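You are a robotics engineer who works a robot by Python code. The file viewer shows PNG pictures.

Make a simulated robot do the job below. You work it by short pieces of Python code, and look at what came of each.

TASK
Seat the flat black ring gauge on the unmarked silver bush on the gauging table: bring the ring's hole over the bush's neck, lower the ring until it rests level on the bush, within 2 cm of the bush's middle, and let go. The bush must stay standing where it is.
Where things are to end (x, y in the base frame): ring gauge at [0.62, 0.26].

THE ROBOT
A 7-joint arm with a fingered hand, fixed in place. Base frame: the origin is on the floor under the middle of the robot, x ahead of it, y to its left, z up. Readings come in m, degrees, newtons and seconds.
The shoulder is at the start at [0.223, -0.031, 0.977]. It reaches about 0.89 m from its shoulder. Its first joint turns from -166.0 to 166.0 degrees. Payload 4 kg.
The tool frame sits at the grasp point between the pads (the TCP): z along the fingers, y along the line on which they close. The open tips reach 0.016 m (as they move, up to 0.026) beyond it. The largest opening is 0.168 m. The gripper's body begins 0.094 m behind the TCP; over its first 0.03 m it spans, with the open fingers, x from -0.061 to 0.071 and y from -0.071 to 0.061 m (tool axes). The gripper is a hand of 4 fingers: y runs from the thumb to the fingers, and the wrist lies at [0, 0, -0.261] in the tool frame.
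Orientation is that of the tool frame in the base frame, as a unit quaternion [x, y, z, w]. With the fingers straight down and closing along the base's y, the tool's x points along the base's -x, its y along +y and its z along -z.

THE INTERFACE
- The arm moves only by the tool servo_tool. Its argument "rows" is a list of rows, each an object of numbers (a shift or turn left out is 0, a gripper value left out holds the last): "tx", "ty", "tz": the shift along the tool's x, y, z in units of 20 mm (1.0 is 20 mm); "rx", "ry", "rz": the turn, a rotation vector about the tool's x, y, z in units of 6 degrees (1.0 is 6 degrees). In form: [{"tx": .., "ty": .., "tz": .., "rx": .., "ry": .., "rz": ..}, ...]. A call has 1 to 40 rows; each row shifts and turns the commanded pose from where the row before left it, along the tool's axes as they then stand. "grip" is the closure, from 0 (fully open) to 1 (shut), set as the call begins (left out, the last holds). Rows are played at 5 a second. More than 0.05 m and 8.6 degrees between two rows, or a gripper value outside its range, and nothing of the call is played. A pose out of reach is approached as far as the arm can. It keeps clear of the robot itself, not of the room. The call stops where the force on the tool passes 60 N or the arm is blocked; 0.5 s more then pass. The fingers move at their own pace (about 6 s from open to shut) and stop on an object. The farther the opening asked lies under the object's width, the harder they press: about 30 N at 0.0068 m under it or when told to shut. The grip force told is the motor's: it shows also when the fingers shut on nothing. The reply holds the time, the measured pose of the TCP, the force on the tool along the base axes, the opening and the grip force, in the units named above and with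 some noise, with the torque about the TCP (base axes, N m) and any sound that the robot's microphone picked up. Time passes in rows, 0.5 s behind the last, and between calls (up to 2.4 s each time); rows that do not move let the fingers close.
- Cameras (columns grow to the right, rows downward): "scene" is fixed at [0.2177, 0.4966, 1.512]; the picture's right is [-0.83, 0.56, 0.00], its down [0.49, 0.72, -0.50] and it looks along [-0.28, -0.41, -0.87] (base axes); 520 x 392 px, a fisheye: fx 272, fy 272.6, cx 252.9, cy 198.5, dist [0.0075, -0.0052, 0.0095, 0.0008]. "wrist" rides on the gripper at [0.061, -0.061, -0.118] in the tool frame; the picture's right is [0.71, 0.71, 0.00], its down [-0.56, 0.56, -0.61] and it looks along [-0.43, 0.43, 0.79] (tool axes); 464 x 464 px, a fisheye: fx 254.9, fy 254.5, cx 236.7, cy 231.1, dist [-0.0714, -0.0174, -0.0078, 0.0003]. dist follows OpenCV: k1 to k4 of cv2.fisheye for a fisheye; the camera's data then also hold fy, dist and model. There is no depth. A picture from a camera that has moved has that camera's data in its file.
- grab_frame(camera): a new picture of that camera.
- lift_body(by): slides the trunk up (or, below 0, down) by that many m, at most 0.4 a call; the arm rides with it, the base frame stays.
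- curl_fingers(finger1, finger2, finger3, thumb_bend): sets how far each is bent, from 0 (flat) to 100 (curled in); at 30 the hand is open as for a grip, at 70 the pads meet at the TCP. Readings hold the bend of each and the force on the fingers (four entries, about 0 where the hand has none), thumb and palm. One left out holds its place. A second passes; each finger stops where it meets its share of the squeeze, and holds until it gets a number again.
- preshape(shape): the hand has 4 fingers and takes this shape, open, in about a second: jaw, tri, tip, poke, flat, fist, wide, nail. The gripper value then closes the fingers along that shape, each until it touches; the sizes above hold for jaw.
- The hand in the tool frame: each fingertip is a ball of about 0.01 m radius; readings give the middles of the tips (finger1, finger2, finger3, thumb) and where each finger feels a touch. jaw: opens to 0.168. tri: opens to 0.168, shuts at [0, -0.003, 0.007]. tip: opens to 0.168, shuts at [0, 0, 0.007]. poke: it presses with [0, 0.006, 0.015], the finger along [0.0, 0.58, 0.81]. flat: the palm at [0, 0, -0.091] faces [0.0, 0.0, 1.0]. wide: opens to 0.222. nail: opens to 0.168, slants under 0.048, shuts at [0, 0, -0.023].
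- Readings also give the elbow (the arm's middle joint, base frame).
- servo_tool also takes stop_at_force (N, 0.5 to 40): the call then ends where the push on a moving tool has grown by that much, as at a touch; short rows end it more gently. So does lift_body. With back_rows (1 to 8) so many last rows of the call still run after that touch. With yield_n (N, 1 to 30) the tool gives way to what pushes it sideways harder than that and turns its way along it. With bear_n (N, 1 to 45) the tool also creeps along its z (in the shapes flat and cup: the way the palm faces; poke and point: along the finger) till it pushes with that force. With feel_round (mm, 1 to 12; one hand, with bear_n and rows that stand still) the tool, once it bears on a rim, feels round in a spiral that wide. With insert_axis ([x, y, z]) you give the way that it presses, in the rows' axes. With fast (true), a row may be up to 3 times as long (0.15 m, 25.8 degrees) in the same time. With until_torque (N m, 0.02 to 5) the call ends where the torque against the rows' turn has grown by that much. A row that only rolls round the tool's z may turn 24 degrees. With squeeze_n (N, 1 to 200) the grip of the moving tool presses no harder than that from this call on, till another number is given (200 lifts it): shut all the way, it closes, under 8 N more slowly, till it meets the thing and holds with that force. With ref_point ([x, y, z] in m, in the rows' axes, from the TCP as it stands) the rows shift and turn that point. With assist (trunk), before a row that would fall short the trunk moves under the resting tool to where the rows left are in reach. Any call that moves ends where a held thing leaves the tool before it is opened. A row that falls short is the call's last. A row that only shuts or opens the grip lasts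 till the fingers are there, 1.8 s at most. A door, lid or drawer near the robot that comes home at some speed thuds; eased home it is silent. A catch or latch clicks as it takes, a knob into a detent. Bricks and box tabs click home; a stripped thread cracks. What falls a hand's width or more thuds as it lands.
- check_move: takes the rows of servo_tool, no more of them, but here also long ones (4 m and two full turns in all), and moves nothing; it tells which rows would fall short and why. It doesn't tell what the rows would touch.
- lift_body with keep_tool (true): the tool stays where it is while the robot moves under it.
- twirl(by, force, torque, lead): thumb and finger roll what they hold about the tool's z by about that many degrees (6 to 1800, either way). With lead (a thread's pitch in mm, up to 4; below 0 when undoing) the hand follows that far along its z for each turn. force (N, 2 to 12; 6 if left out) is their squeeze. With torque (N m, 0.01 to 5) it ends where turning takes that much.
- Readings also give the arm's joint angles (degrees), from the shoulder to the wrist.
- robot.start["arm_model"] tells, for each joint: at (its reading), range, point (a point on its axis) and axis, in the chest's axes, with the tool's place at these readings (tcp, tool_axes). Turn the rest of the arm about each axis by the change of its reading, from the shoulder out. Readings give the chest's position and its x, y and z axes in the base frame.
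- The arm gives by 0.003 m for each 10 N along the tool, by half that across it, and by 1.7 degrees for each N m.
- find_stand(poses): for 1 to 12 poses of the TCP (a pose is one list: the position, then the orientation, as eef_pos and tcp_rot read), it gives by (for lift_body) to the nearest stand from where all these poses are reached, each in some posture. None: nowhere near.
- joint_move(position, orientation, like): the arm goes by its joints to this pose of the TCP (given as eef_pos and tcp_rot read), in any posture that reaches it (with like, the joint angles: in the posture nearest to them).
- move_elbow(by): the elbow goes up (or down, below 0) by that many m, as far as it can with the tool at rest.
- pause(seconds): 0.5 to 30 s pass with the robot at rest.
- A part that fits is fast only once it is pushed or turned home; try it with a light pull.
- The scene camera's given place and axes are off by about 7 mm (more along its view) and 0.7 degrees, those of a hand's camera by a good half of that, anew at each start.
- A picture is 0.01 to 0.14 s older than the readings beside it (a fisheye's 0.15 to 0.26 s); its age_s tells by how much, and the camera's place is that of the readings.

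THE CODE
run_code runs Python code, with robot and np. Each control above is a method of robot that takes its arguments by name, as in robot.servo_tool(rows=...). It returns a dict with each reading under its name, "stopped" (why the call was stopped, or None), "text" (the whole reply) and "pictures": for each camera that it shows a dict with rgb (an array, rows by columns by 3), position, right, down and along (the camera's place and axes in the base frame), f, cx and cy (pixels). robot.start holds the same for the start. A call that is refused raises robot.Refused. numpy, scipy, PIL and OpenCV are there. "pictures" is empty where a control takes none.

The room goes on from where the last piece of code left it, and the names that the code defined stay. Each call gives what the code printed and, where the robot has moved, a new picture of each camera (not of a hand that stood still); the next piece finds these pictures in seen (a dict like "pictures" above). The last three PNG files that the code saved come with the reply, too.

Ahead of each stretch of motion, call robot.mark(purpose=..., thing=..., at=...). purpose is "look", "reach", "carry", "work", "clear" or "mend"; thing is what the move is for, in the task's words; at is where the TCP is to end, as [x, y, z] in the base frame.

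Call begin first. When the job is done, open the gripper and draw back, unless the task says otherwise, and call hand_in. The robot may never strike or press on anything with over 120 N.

Request:
begin()

```text
The code runs in /workdir/runs/start0.
time_s: 0.0
eef_pos: [0.331, 0.1221, 1.2092]
tcp_rot: [0.0, 1.0, 0.0, 0.0]
force: [0.2, 0.0, -0.6]
wrist_torque: [0.01, 0.01, 0.02]
grip_width: 0.168
finger_force: 0.0
shape: jaw
bend: [30.0, 30.0, 30.0, 30.0]
finger forces: [0.1, 0.1, 0.0, 0.0, 0.0, 0.0]
fingertips: [[0.0937, 0.0, 0.0067], [-0.0006, 0.093, 0.0069], [-0.0937, 0.0003, 0.0065], [-0.0003, -0.0933, 0.0075]]
joint angles: [10.7, -65.8, -20.1, 84.9, 0.0, 115.2, -34.9]
elbow: [0.1895, -0.0751, 1.3167]
trunk travel left (down, up): [-0.541, 0.049]
chest position: [0.0004, 0.0001, 1.0565]
chest axes: [[1.0, 0.0, 0.0], [0.0, 1.0, -0.0001], [0.0, 0.0001, 1.0]]
at 0 s; pictures: scene, wrist
```

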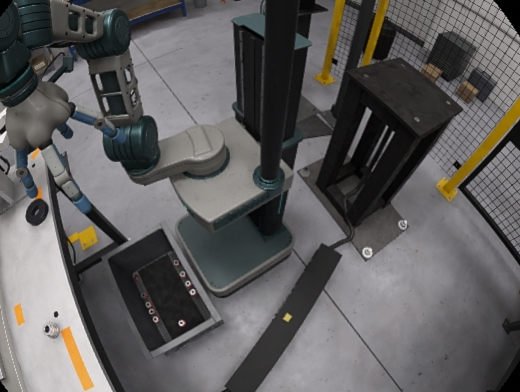

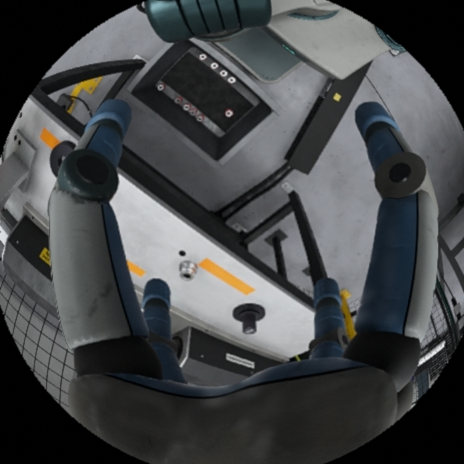

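```python
import cv2, json
from PIL import Image
print({k:v for k,v in robot.start.items() if k not in ('pictures','text')})
P=robot.start['pictures']
for n,p in P.items():
    print(n,{k:v for k,v in p.items() if k!='rgb'})
    im=Image.fromarray(p['rgb']); im.resize((im.width*3,im.height*3),Image.BICUBIC).save(f'{n}.png')
```

```text
{'stopped': None, 'time_s': 0.0, 'eef_pos': [0.331, 0.1221, 1.2092], 'tcp_rot': [0.0, 1.0, 0.0, 0.0], 'force': [0.2, 0.0, -0.6], 'wrist_torque': [0.01, 0.01, 0.02], 'grip_width': 0.168, 'finger_force': 0.0, 'shape': 'jaw', 'bend': [30.0, 30.0, 30.0, 30.0], 'finger forces': [0.1, 0.1, 0.0, 0.0, 0.0, 0.0], 'fingertips': [[0.0937, 0.0, 0.0067], [-0.0006, 0.093, 0.0069], [-0.0937, 0.0003, 0.0065], [-0.0003, -0.0933, 0.0075]], 'joint angles': [10.7, -65.8, -20.1, 84.9, 0.0, 115.2, -34.9], 'elbow': [0.1895, -0.0751, 1.3167], 'trunk travel left (down, up)': [-0.541, 0.049], 'chest position': [0.0004, 0.0001, 1.0565], 'chest axes': [[1.0, 0.0, 0.0], [0.0, 1.0, -0.0001], [0.0, 0.0001, 1.0]], 'arm_model': {'at': [10.75, -65.81, -20.05, 84.88, -0.01, 115.16, -34.94], 'range': [[-164.0, 164.0], [-135.0, 135.0], [-84.0, 118.0], [2.0, 147.0], [-84.0, 84.0], [-115.0, 115.0], [-172.0, 172.0]], 'point': [[0.06, -0.0001, -0.1597], [0.2231, -0.031, -0.0797], [0.2231, -0.031, 0.0001], [0.1909, -0.0771, 0.2588], [0.2918, 0.0673, 0.3813], [0.3306, 0.1229, 0.4131], [0.3306, 0.1229, 0.3431]], 'axis': [[0.0, 0.0001, -1.0], [0.0, 0.0001, -1.0], [-0.8198, 0.5727, 0.0], [-0.8198, 0.5727, 0.0], [0.2436, 0.3487, -0.905], [-0.8198, 0.5726, 0.0], [0.0001, 0.0001, -1.0]], 'slides': [False, False, False, False, False, False, False], 'tcp': [0.3306, 0.1229, 0.1523], 'tool_axes': [[-1.0, -0.0001, -0.0001], [-0.0001, 1.0, 0.0001], [0.0001, 0.0001, -1.0]]}}
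scene {'position': array([0.2177, 0.4966, 1.512 ]), 'right': array([-0.8254,  0.5646,  0.    ]), 'down': array([ 0.4891,  0.7151, -0.4994]), 'along': array([-0.2819, -0.4122, -0.8664]), 'f': 272.0, 'cx': 252.9, 'cy': 198.5, 'fy': 272.6, 'dist': array([ 0.0075, -0.0052,  0.0095,  0.0008]), 'model': 'fisheye', 'age_s': 0.219}
wrist {'position': array([0.2704, 0.063 , 1.3275]), 'right': array([-7.081e-01,  7.061e-01,  1.000e-04]), 'down': array([0.5569, 0.5584, 0.6149]), 'along': array([ 0.4341,  0.4355, -0.7887]), 'f': 254.9, 'cx': 236.7, 'cy': 231.1, 'fy': 254.5, 'dist': array([-0.0714, -0.0174, -0.0078,  0.0003]), 'model': 'fisheye', 'age_s': 0.199}
at 0 s; pictures: scene.png, wrist.png
```

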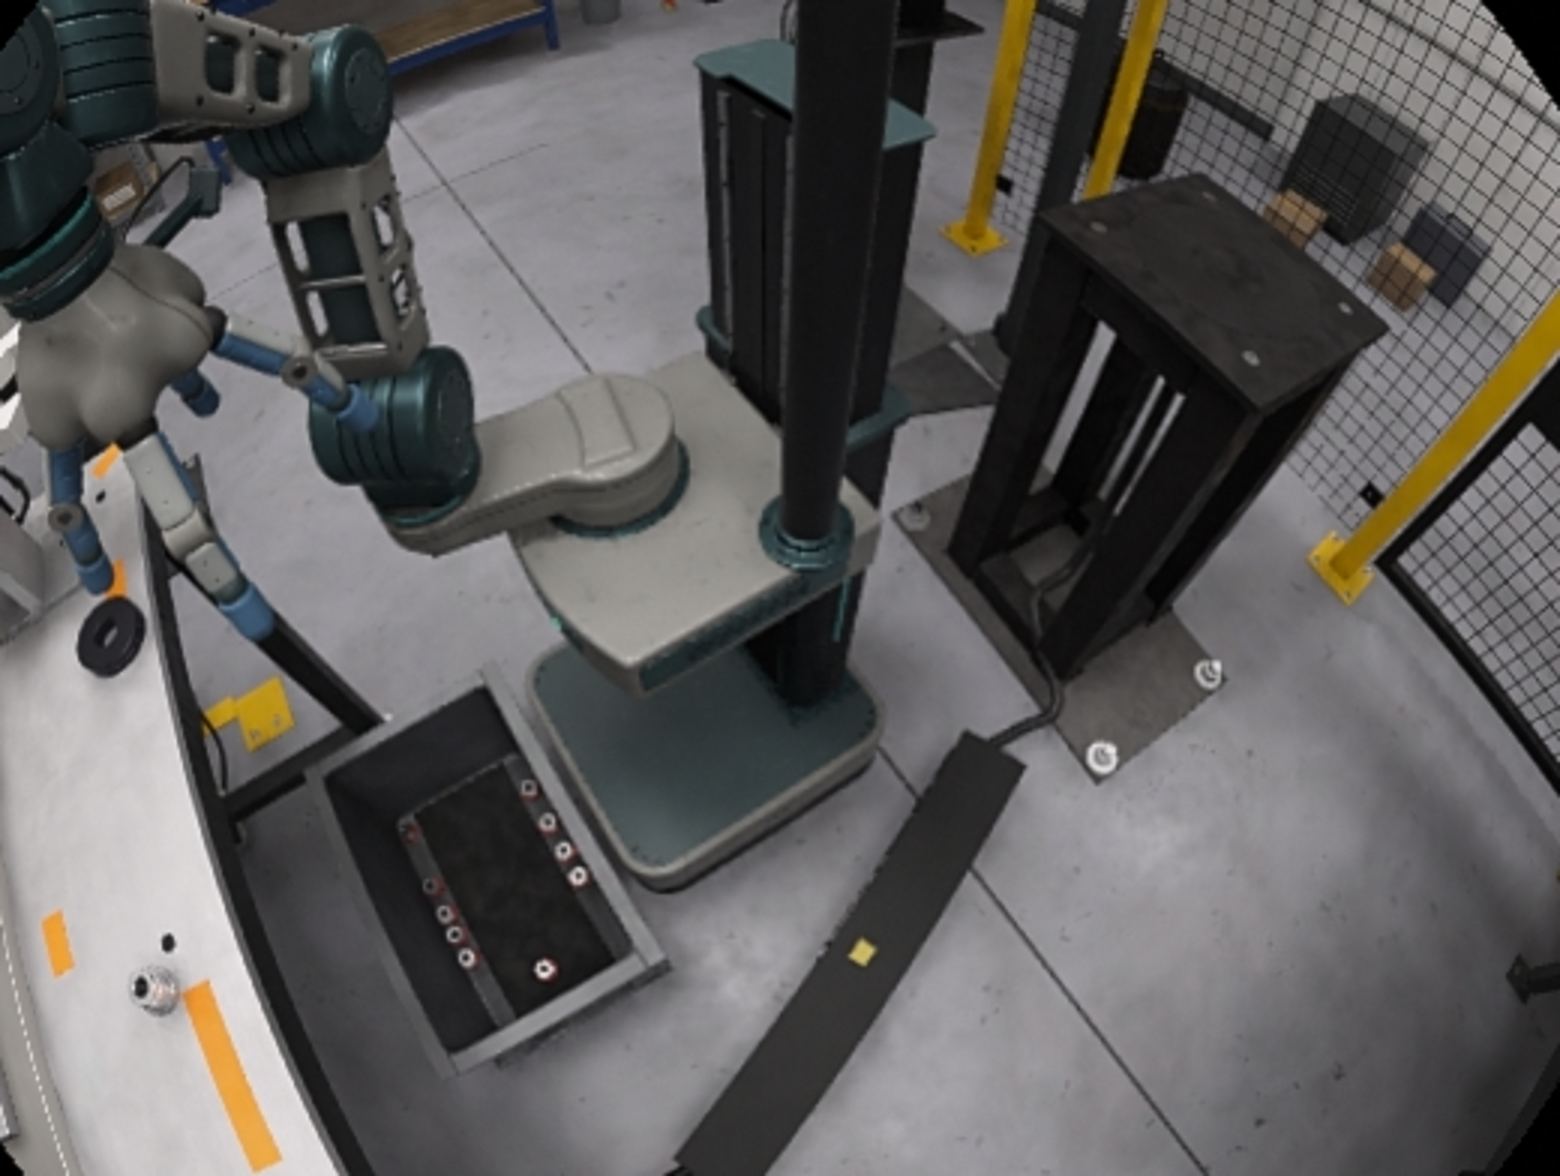

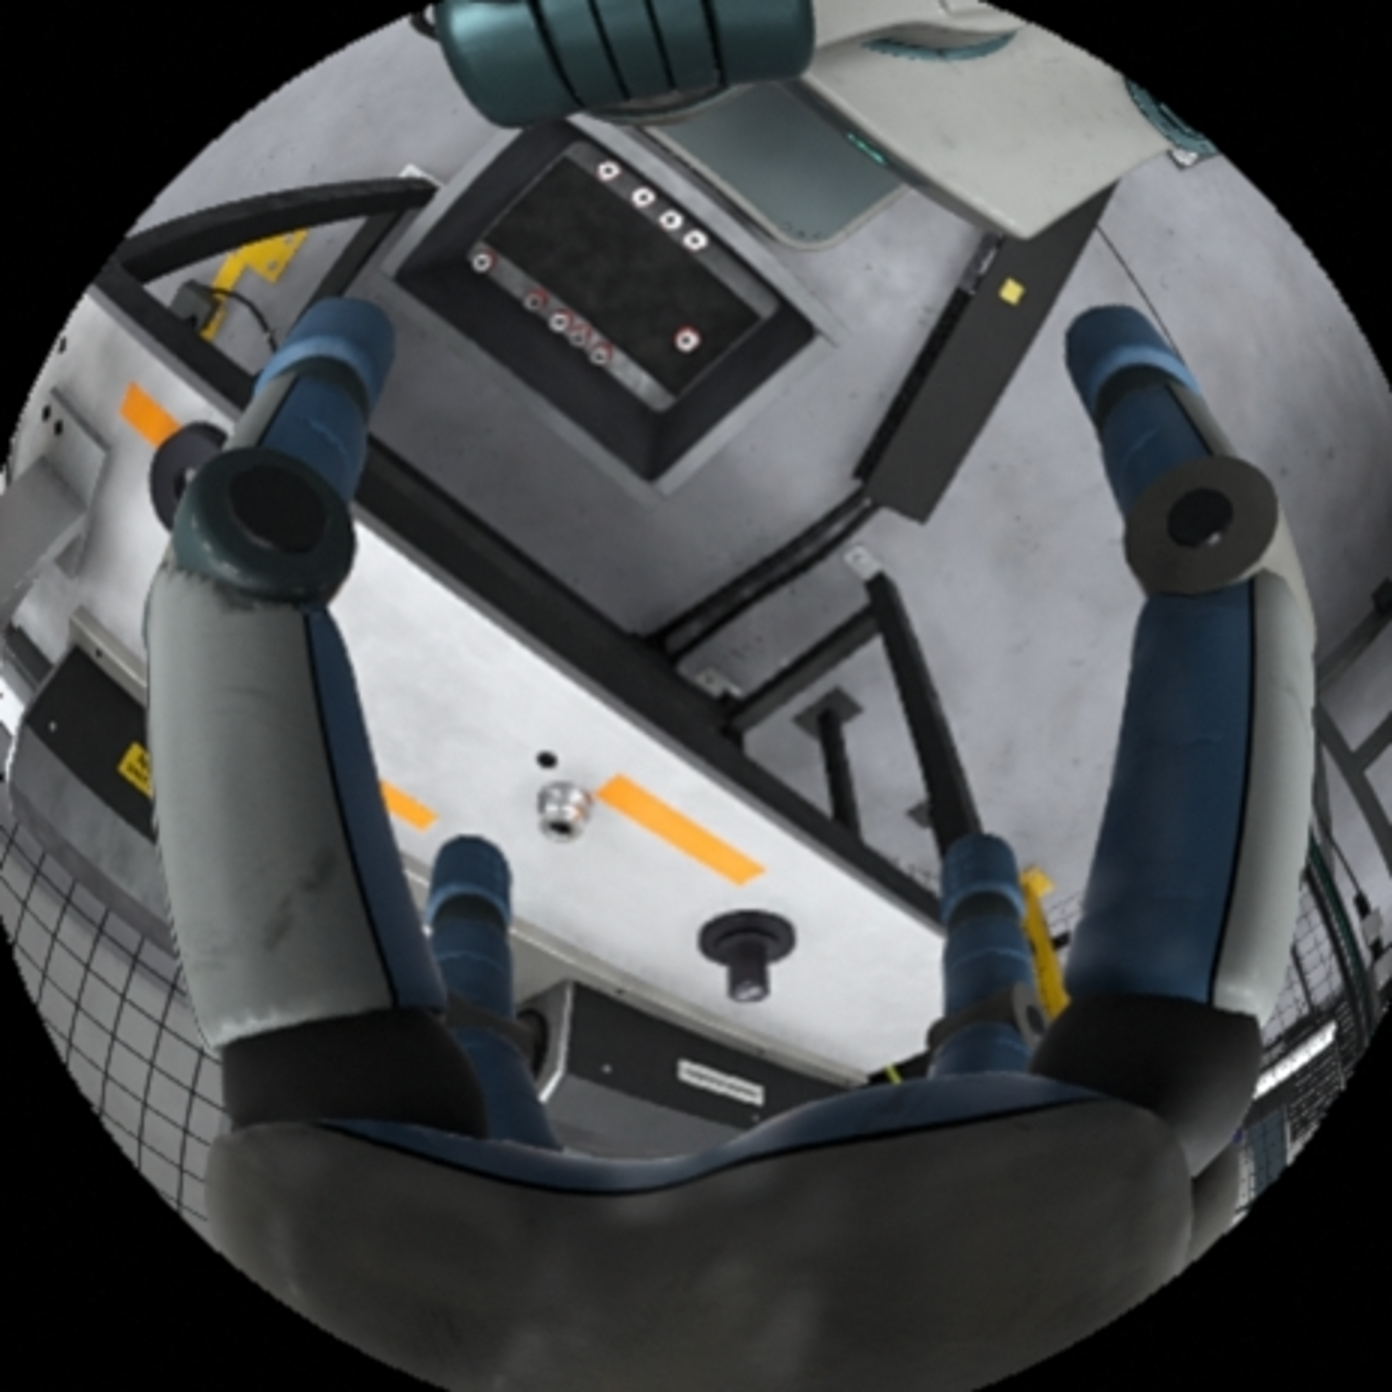

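```python
from scipy.spatial.transform import Rotation as Rot
from scipy.optimize import least_squares
def ray(p,u,v):
    x=(u-p['cx'])/p['f']; y=(v-p['cy'])/p['fy']
    td=np.hypot(x,y); k=p['dist']; t=td
    for _ in range(30):
        f=t*(1+k[0]*t**2+k[1]*t**4+k[2]*t**6+k[3]*t**8)-td
        t-=f/(1+3*k[0]*t**2+5*k[1]*t**4+7*k[2]*t**6+9*k[3]*t**8)
    s=np.sin(t)/max(td,1e-9)
    d=p['right']*x*s+p['down']*y*s+p['along']*np.cos(t)
    return d/np.linalg.norm(d)
def proj(p,X):
    X=np.asarray(X,float); D=X-p['position']
    x=D@p['right'];y=D@p['down'];z=D@p['along']
    r=np.hypot(x,y); t=np.arctan2(r,z);k=p['dist']
    td=t*(1+k[0]*t**2+k[1]*t**4+k[2]*t**6+k[3]*t**8)
    s=td/np.maximum(r,1e-9)
    return np.stack([p['cx']+p['f']*x*s,p['cy']+p['fy']*y*s],-1)
def tri(obs):
    A=np.zeros((3,3));b=np.zeros(3)
    for p,u,v in obs:
        d=ray(p,u,v);M=np.eye(3)-np.outer(d,d);A+=M;b+=M@p['position']
    X=np.linalg.solve(A,b)
    return X,[np.round(proj(p,X)-[u,v],1) for p,u,v in obs]
def onz(p,u,v,z):
    d=ray(p,u,v);return p['position']+d*(z-p['position'][2])/d[2]
def crop(p,u0,v0,u1,v1,s,name):
    im=Image.fromarray(p['rgb'][v0:v1,u0:u1]); im=im.resize((im.width*s,im.height*s),Image.BICUBIC); im.save(name)
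S=P['scene'];W=P['wrist']
c=lambda a:(a+0.5)/3-0.5
for n,s,w in [('hole',(168,942),(546,760)),('bushtop',(143,990),(563,826)),('tapeA',(207,980),(618,773)),('tapeB',(184,994),(597,795)),('tapeC',(281,1160),(766,871)),('tapeD',(256,1172),(742,886)),('t2',(73,968),(438,815))]:
    print(n,tri([(S,c(s[0]),c(s[1])),(W,c(w[0]),c(w[1]))]))
crop(S,10,180,70,240,14,'a.png');crop(S,25,300,85,360,14,'b.png');crop(W,160,240,220,300,14,'c.png')
```

```text
hole (array([0.59322968, 0.22864572, 0.9574919 ]), [array([ 0.2, -0. ]), array([-0.2,  0.2])])
bushtop (array([0.61534057, 0.26393111, 0.98121187]), [array([ 0.5, -0. ]), array([-0.3,  0.4])])
tapeA (array([0.56911127, 0.27199759, 0.9555534 ]), [array([ 0.5, -0.1]), array([-0.4,  0.4])])
tapeB (array([0.59346186, 0.27380339, 0.95861701]), [array([ 0.4, -0.1]), array([-0.3,  0.3])])
tapeC (array([0.56798566, 0.41945922, 0.95868339]), [array([ 0.9, -0.2]), array([-0.6,  0.7])])
tapeD (array([0.59330729, 0.41954261, 0.95932404]), [array([ 0.8, -0.2]), array([-0.5,  0.6])])
t2 (array([0.70433217, 0.20420013, 0.95634328]), [array([0.3, 0. ]), array([-0.2,  0.3])])
at 0 s; pictures: a.png, b.png, c.png
```

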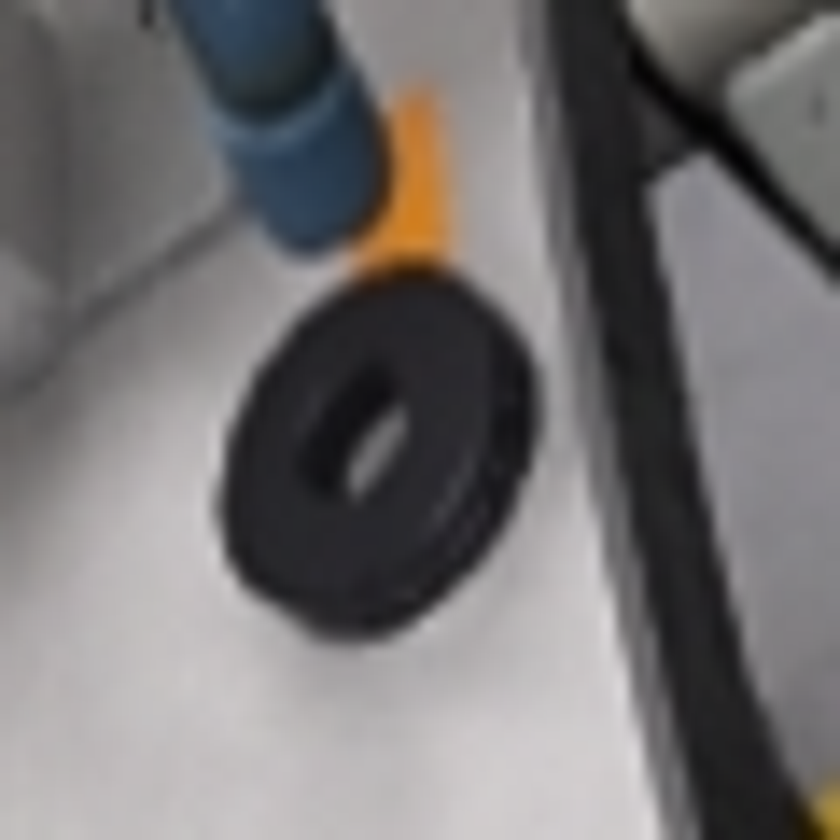

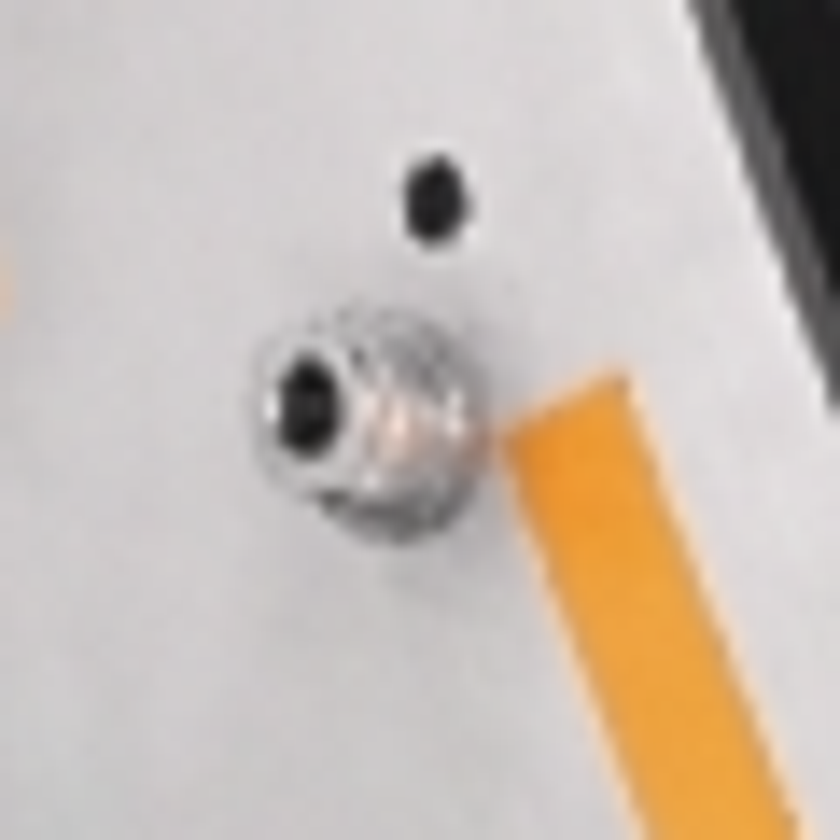

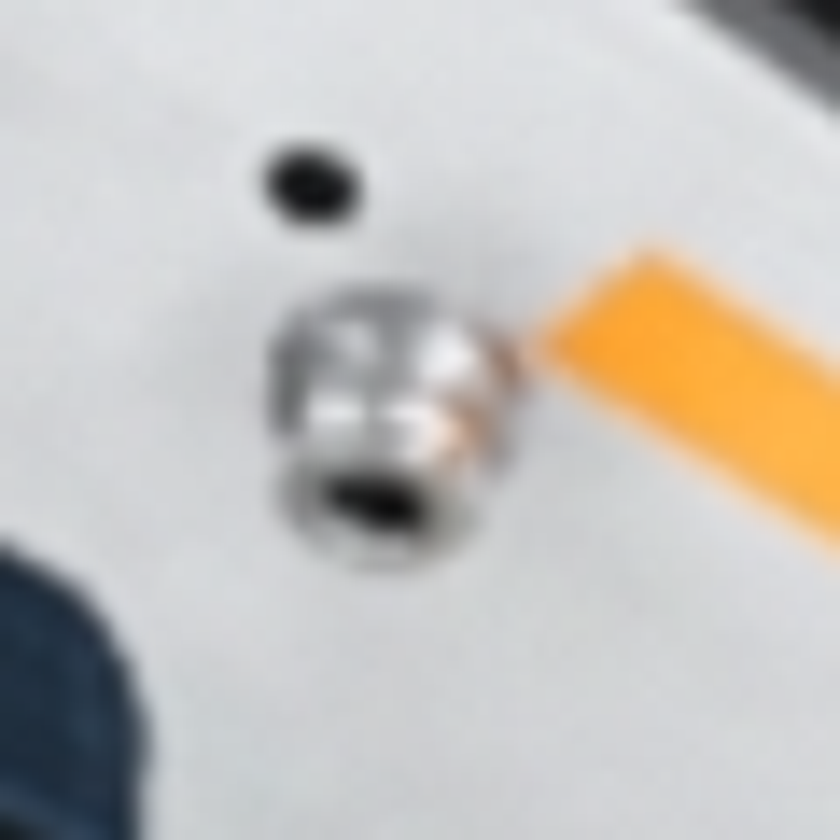

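```python
def cc(u,v,u0,v0,s): return (u0+(u+.5)/s-.5, v0+(v+.5)/s-.5)
for z in (0.957,0.975):
  for n,q in [('holectr',(350,430)),('holeA',(385,360)),('holeB',(325,500)),('top',(420,262)),('left',(218,510)),('ul',(280,330)),('rim',(450,500)),('bot',(350,642)),('right',(540,410)),('lr',(480,555))]:
    print(z,n,np.round(onz(S,*cc(*q,10,180,14),z),4))
print('ring in wrist',onz(W,c(150),c(480),0.975),onz(W,c(195),c(420),0.957))
print('black stand',onz(W,c(747),c(935),0.957))
for q in [(150,520),(200,760),(240,920),(340,1170)]: print('edge',onz(S,c(q[0]-8),c(q[1]),0.957))
for q in [(50,600),(0,640),(0,870),(75,1170)]: print('obst',onz(S,c(q[0]),c(q[1]),0.957))
for q in [(105,455),(50,385),(80,560),(80,610),(510,915),(800,1060)]: print('obstW',onz(W,c(q[0]),c(q[1]),0.957))
crop(W,0,90,130,290,6,'a.png');crop(S,0,100,90,260,7,'b.png')
```

```text
0.957 holectr [ 0.586 -0.095  0.957]
0.957 holeA [ 0.5739 -0.1069  0.957 ]
0.957 holeB [ 0.5955 -0.0816  0.957 ]
0.957 top [ 0.5607 -0.1266  0.957 ]
0.957 left [ 0.6258 -0.0982  0.957 ]
0.957 ul [ 0.602  -0.1344  0.957 ]
0.957 rim [ 0.5625 -0.0605  0.957 ]
0.957 bot [ 0.5945 -0.043   0.957 ]
0.957 right [ 0.5357 -0.0677  0.957 ]
0.957 lr [ 0.5573 -0.0426  0.957 ]
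0.975 holectr [ 0.5741 -0.0758  0.975 ]
0.975 holeA [ 0.5623 -0.0873  0.975 ]
0.975 holeB [ 0.5833 -0.0629  0.975 ]
0.975 top [ 0.5496 -0.1064  0.975 ]
0.975 left [ 0.6125 -0.0789  0.975 ]
0.975 ul [ 0.5895 -0.114   0.975 ]
0.975 rim [ 0.5513 -0.0425  0.975 ]
0.975 bot [ 0.5823 -0.0255  0.975 ]
0.975 right [ 0.5254 -0.0494  0.975 ]
0.975 lr [ 0.5463 -0.0251  0.975 ]
ring in wrist [ 0.59363567 -0.11339878  0.975     ] [ 0.54715579 -0.10506905  0.957     ]
black stand [0.63855597 0.47613832 0.957     ]
edge [ 0.51892882 -0.20879614  0.957     ]
edge [0.5178379  0.09449419 0.957     ]
edge [0.5274595  0.23982446 0.957     ]
edge [0.53532466 0.44098556 0.957     ]
obst [ 0.65633971 -0.18587147  0.957     ]
obst [ 0.73752855 -0.1816786   0.957     ]
obst [0.77267808 0.07816323 0.957     ]
obst [0.77612358 0.35749268 0.957     ]
obstW [ 0.622951   -0.17799216  0.957     ]
obstW [ 0.61730484 -0.2909339   0.957     ]
obstW [ 0.72852875 -0.17355062  0.957     ]
obstW [ 0.77859862 -0.15981278  0.957     ]
obstW [0.76834204 0.31637696 0.957     ]
obstW [0.78540758 0.72736809 0.957     ]
at 0 s; pictures: a.png, b.png
```

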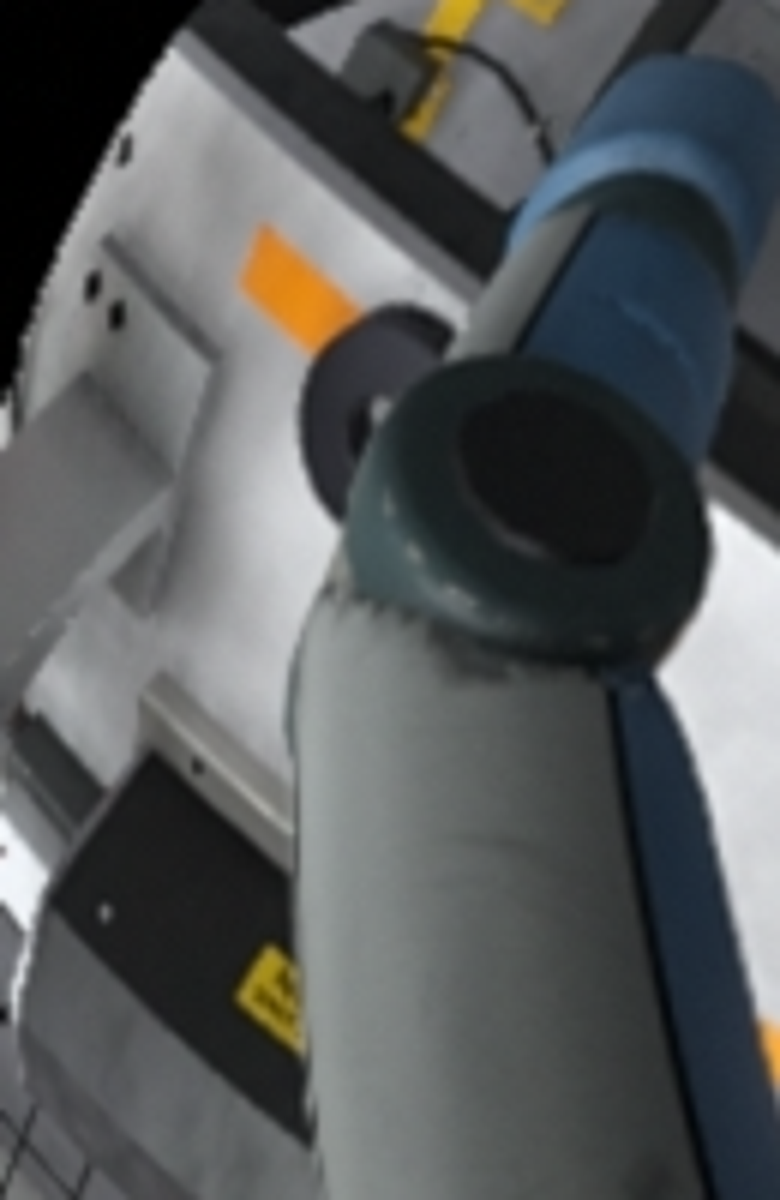

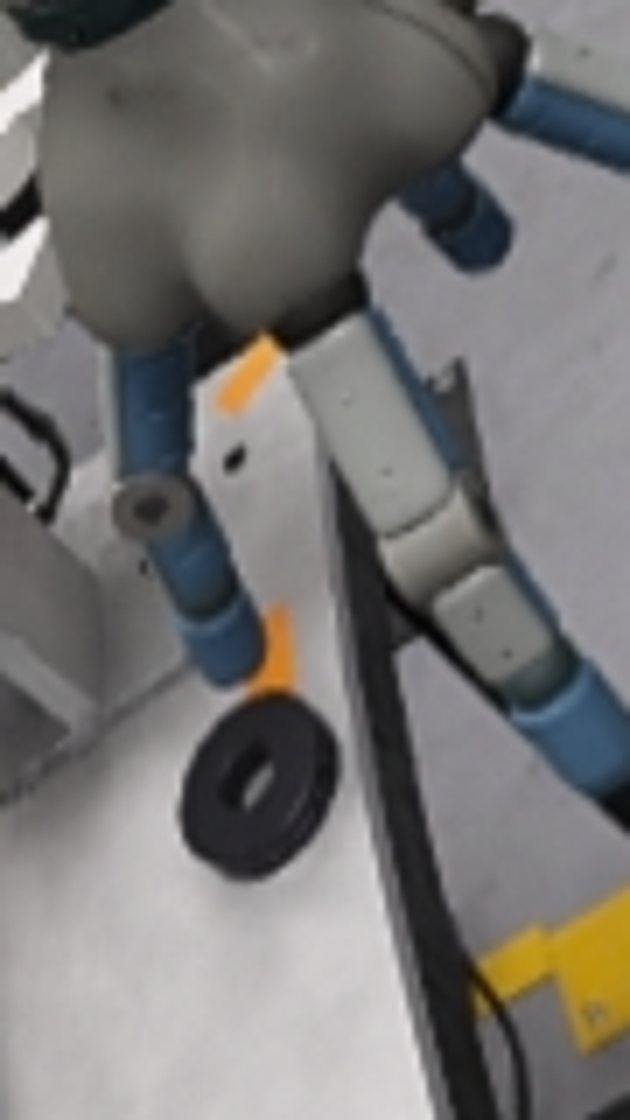

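```python
last=robot.start
Q0=np.array([0,1,0,0.])
def path_rows(pts,q0,q1=None,step=0.035,ease=True,nmin=2):
    # pts: dense polyline from the present pose; smooth speed profile
    pts=np.asarray(pts,float); s=np.r_[0,np.cumsum(np.linalg.norm(np.diff(pts,axis=0),axis=1))]
    R0=Rot.from_quat(q0);R1=Rot.from_quat(q0 if q1 is None else q1);rv=(R0.inv()*R1).as_rotvec()
    n=max(nmin,int(np.ceil((1.5 if ease else 1)*max(s[-1]/step,np.degrees(np.linalg.norm(rv))/7))))
    t=np.linspace(0,1,n+1); u=3*t**2-2*t**3 if ease else t
    X=np.stack([np.interp(u*s[-1],s,pts[:,i]) for i in range(3)],1)
    rows=[]
    for i in range(n):
        Ri=R0*Rot.from_rotvec(rv*u[i]); d=Ri.inv().apply(X[i+1]-X[i])/0.02; r=np.degrees(rv*(u[i+1]-u[i]))/6
        rows.append(dict(tx=float(d[0]),ty=float(d[1]),tz=float(d[2]),rx=float(r[0]),ry=float(r[1]),rz=float(r[2])))
    return rows
def show(r):
    for k in ('stopped','time_s','eef_pos','tcp_rot','force','wrist_torque','grip_width','finger_force','bend','finger forces','fingertips','joint angles','elbow'): print(k,r.get(k))
p0=np.array(last['eef_pos'])
wp=[p0,[0.53,-0.05,1.12],[0.573,-0.075,0.975],[0.573,-0.075,1.05],[0.617,0.263,1.05],[0.617,0.263,0.98]]
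rows=[]
for a,b in zip(wp[:-1],wp[1:]):
    d=Rot.from_quat(Q0).inv().apply(np.array(b)-np.array(a))/0.02; rows.append(dict(tx=d[0],ty=d[1],tz=d[2]))
print(robot.check_move(rows=rows)['text'])
def unwarp(p,ctr,fov,name,N=800,up=(0,0,1)):
    z=np.array(ctr)-p['position'];z/=np.linalg.norm(z);x=np.cross(z,up);x/=np.linalg.norm(x);y=np.cross(z,x)
    g=np.linspace(-1,1,N)*np.tan(np.radians(fov/2));U,V=np.meshgrid(g,g)
    uv=proj(p,p['position']+z+U[...,None]*x+V[...,None]*y).astype(np.float32)
    im=cv2.remap(p['rgb'],uv[...,0],uv[...,1],cv2.INTER_CUBIC);Image.fromarray(im).save(name)
unwarp(W,[0.68,-0.1,1.05],80,'a.png');unwarp(S,[0.62,-0.2,1.05],40,'b.png');unwarp(W,[0.68,0.3,1.0],70,'c.png')
```

```text
every row is in reach
fingertips at the last pose, as now bent (base frame): [[0.524, 0.264, 0.973], [0.617, 0.357, 0.973], [0.71, 0.264, 0.973], [0.617, 0.171, 0.973]]
at 0 s; pictures: scene, wrist, a.png, b.png, c.png
```

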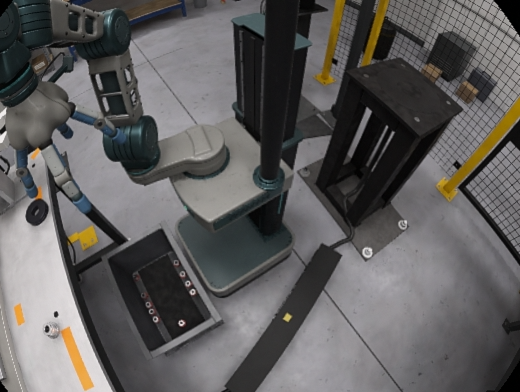

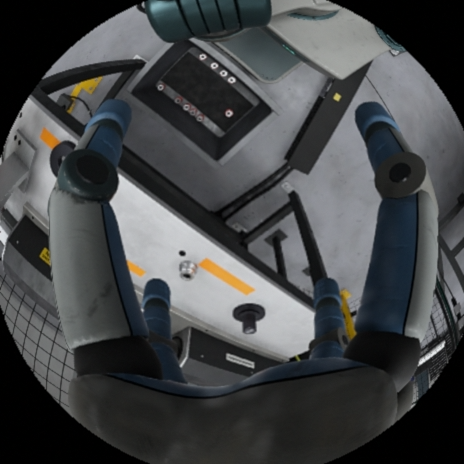

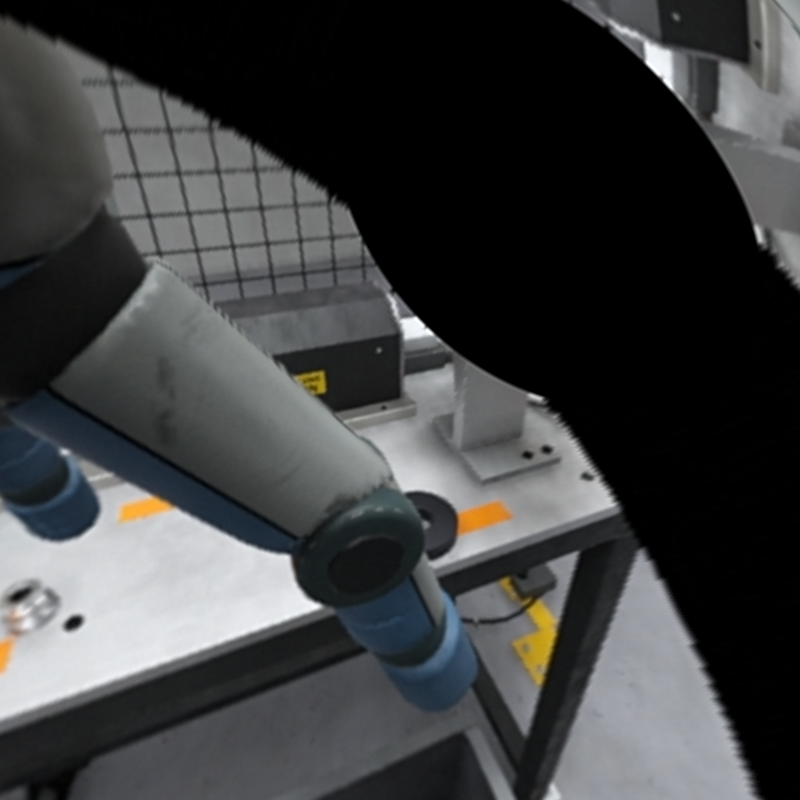

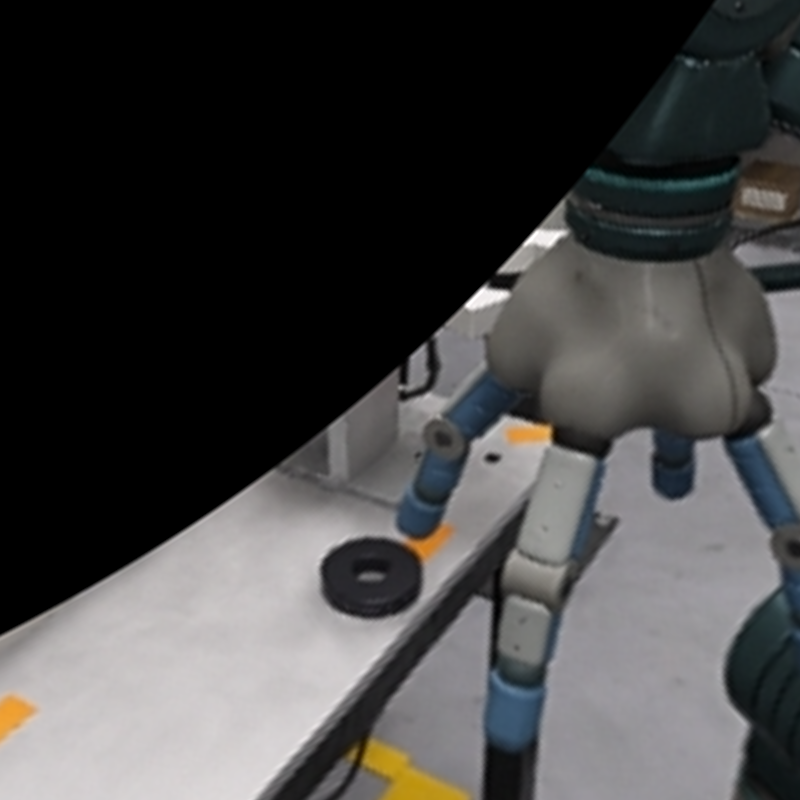

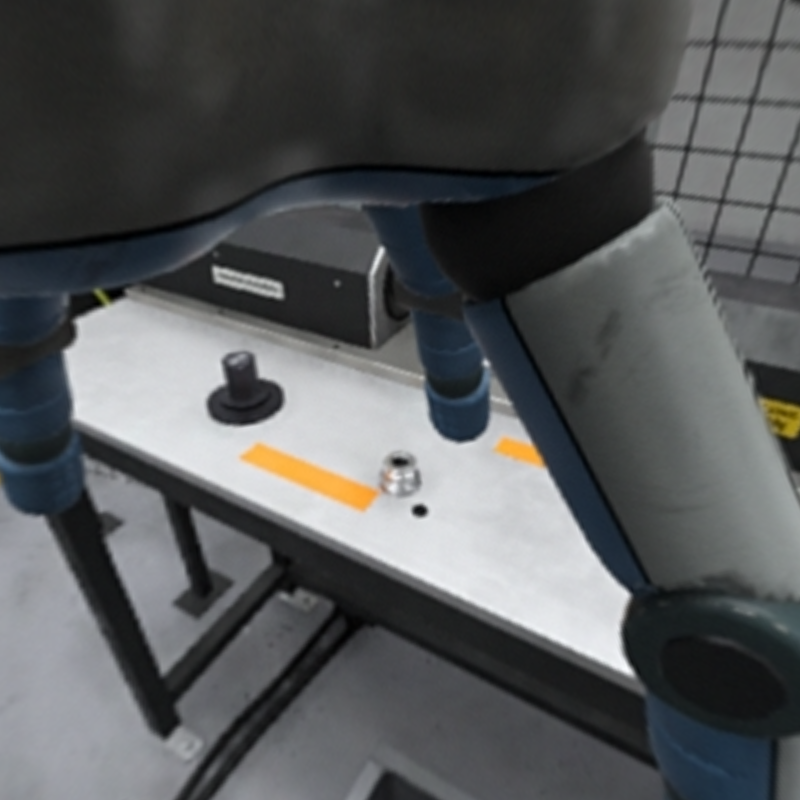

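```python
views=[dict(W)]; sviews=[dict(S)]
tgt=[0.555,-0.070,1.07]
robot.mark(purpose='reach',thing='ring gauge',at=tgt)
last=robot.servo_tool(rows=path_rows([last['eef_pos'],tgt],Q0,step=0.04),grip=0.25)
show(last)
```

```text
stopped None
time_s 3.0
eef_pos [0.5556, -0.0693, 1.0695]
tcp_rot [0.0, 1.0, 0.0, -0.001]
force [0.0, 0.5, 0.1]
wrist_torque [0.01, -0.01, 0.03]
grip_width 0.1263
finger_force 0.0
bend [40.0, 40.0, 40.0, 40.0]
finger forces [0.0, 0.0, 0.1, 0.0, 0.0, 0.0]
fingertips [[0.0735, 0.0001, 0.007], [-0.0003, 0.073, 0.0074], [-0.073, 0.0004, 0.0077], [-0.0001, -0.0726, 0.0077]]
joint angles [35.2, -39.3, 8.1, 85.3, -0.8, 86.7, -85.1]
elbow [0.268, -0.0913, 1.3116]
at 3 s; pictures: scene, wrist
```

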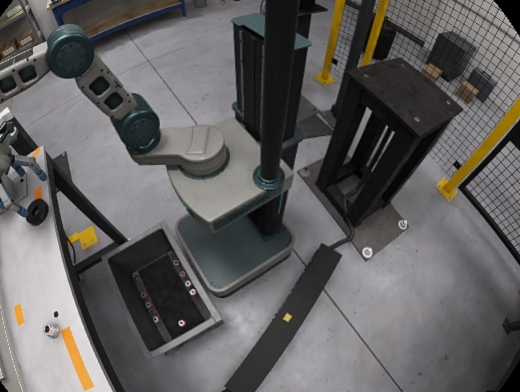

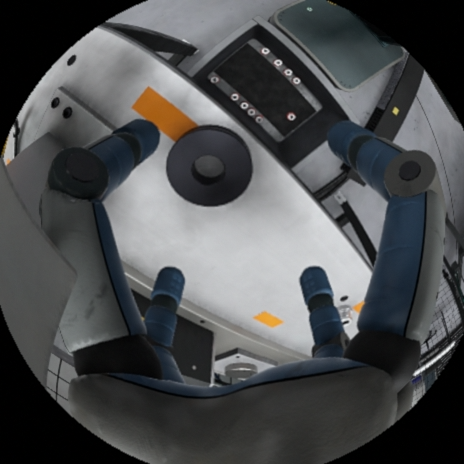

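```python
def grab(cam,n=4):
    ps=[robot.grab_frame(camera=cam) for _ in range(n)]
    p=dict(ps[-1]['pictures'][cam])
    p['rgb']=np.mean([q['pictures'][cam]['rgb'].astype(float) for q in ps],0).round().astype(np.uint8)
    for k in ('position','right','down','along'): p[k]=np.mean([q['pictures'][cam][k] for q in ps],0)
    p['eef']=[q.get('eef_pos') for q in ps];p['rot']=[q.get('tcp_rot') for q in ps]
    return p
W1=grab('wrist');S1=grab('scene')
print({k:v for k,v in W1.items() if k!='rgb'})
crop(W1,0,0,464,464,3,'a.png');crop(W1,120,75,270,225,7,'b.png');crop(S1,0,80,100,260,7,'c.png')
```

```text
{'position': array([ 0.4945, -0.1308,  1.1898]), 'right': array([-7.068e-01,  7.074e-01,  4.000e-04]), 'down': array([0.5584, 0.5575, 0.6143]), 'along': array([ 0.4344,  0.4344, -0.7891]), 'f': 254.9, 'cx': 236.7, 'cy': 231.1, 'fy': 254.5, 'dist': array([-0.0714, -0.0174, -0.0078,  0.0003]), 'model': 'fisheye', 'age_s': 0.204, 'eef': [None, None, None, None], 'rot': [None, None, None, None]}
at 3 s; pictures: a.png, b.png, c.png
```

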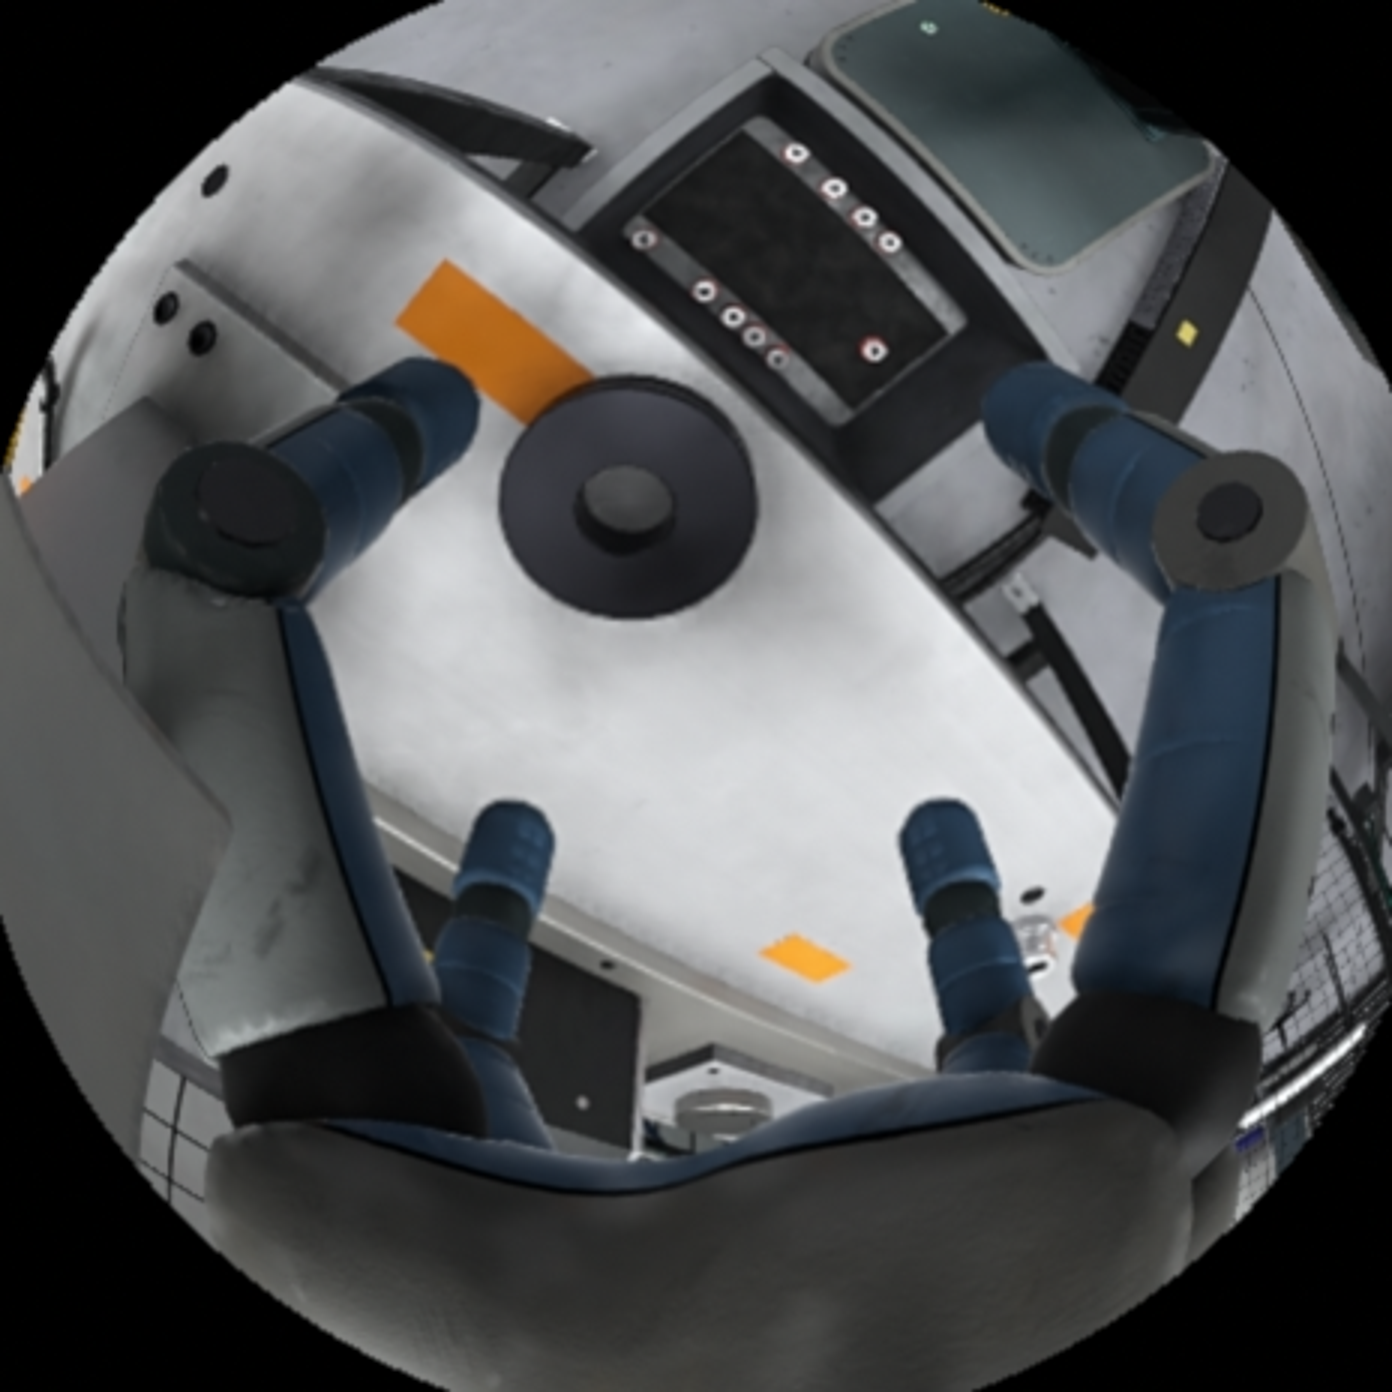

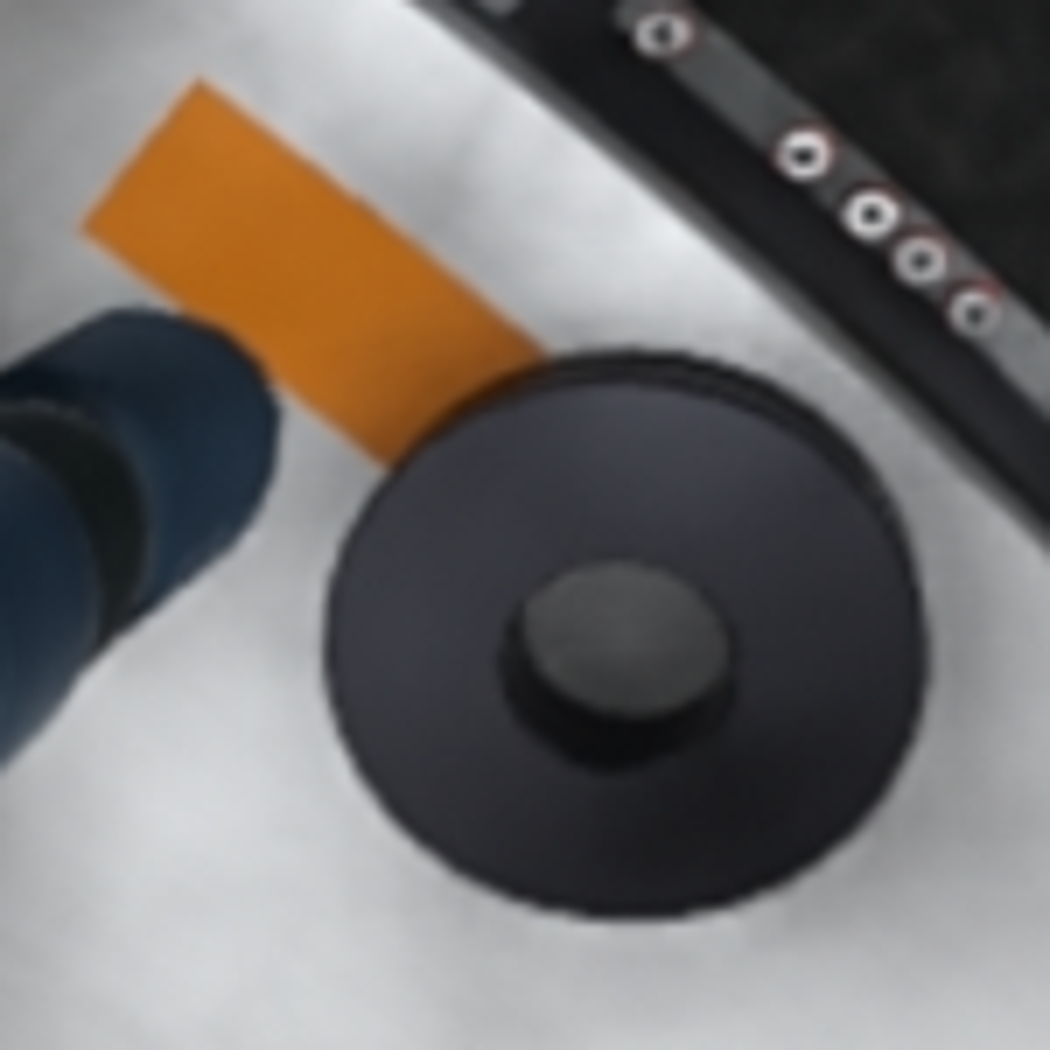

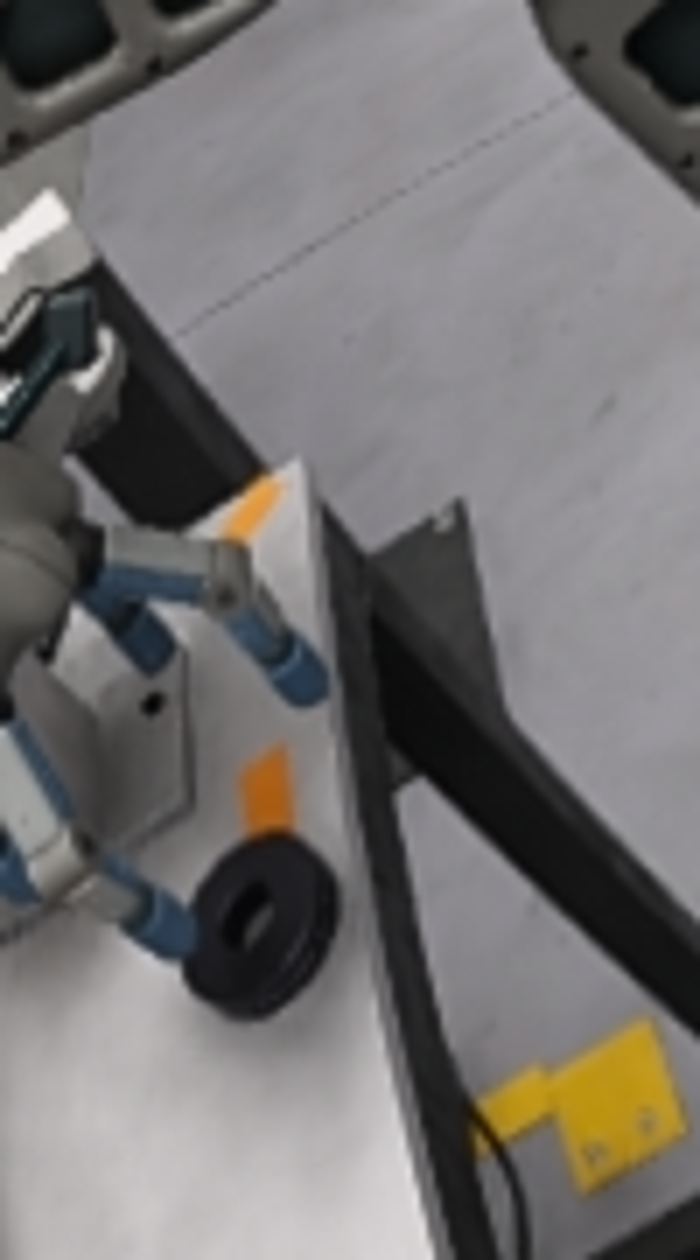

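```python
def cropg(p,u0,v0,u1,v1,s,name,lo=0,hi=160):
    a=np.clip((p['rgb'][v0:v1,u0:u1].astype(float)-lo)/(hi-lo),0,1)*255
    im=Image.fromarray(a.astype(np.uint8)); im=im.resize((im.width*s,im.height*s),Image.BICUBIC); im.save(name)
cropg(W1,0,100,170,420,4,'a.png',30,150);crop(S1,0,90,50,190,12,'b.png');cropg(W,0,100,170,420,4,'c.png',30,200)
for q in [(0,475),(60,600),(130,700),(230,830),(175,980),(135,1160),(150,398),(25,490),(200,440)]:
    print(q,np.round(ray(W1,c(q[0]),c(q[1])),3))
print(proj(S1,W1['position']))
```

```text
(0, 475) [ 0.649 -0.568 -0.506]
(60, 600) [ 0.756 -0.371 -0.539]
(130, 700) [ 0.814 -0.205 -0.543]
(230, 830) [ 0.861  0.006 -0.509]
(175, 980) [ 0.952  0.016 -0.305]
(135, 1160) [ 1.     0.013 -0.002]
(150, 398) [ 0.556 -0.419 -0.718]
(25, 490) [ 0.665 -0.512 -0.544]
(200, 440) [ 0.578 -0.319 -0.751]
[  8.99277179 134.58262769]
at 3 s; pictures: a.png, b.png, c.png
```

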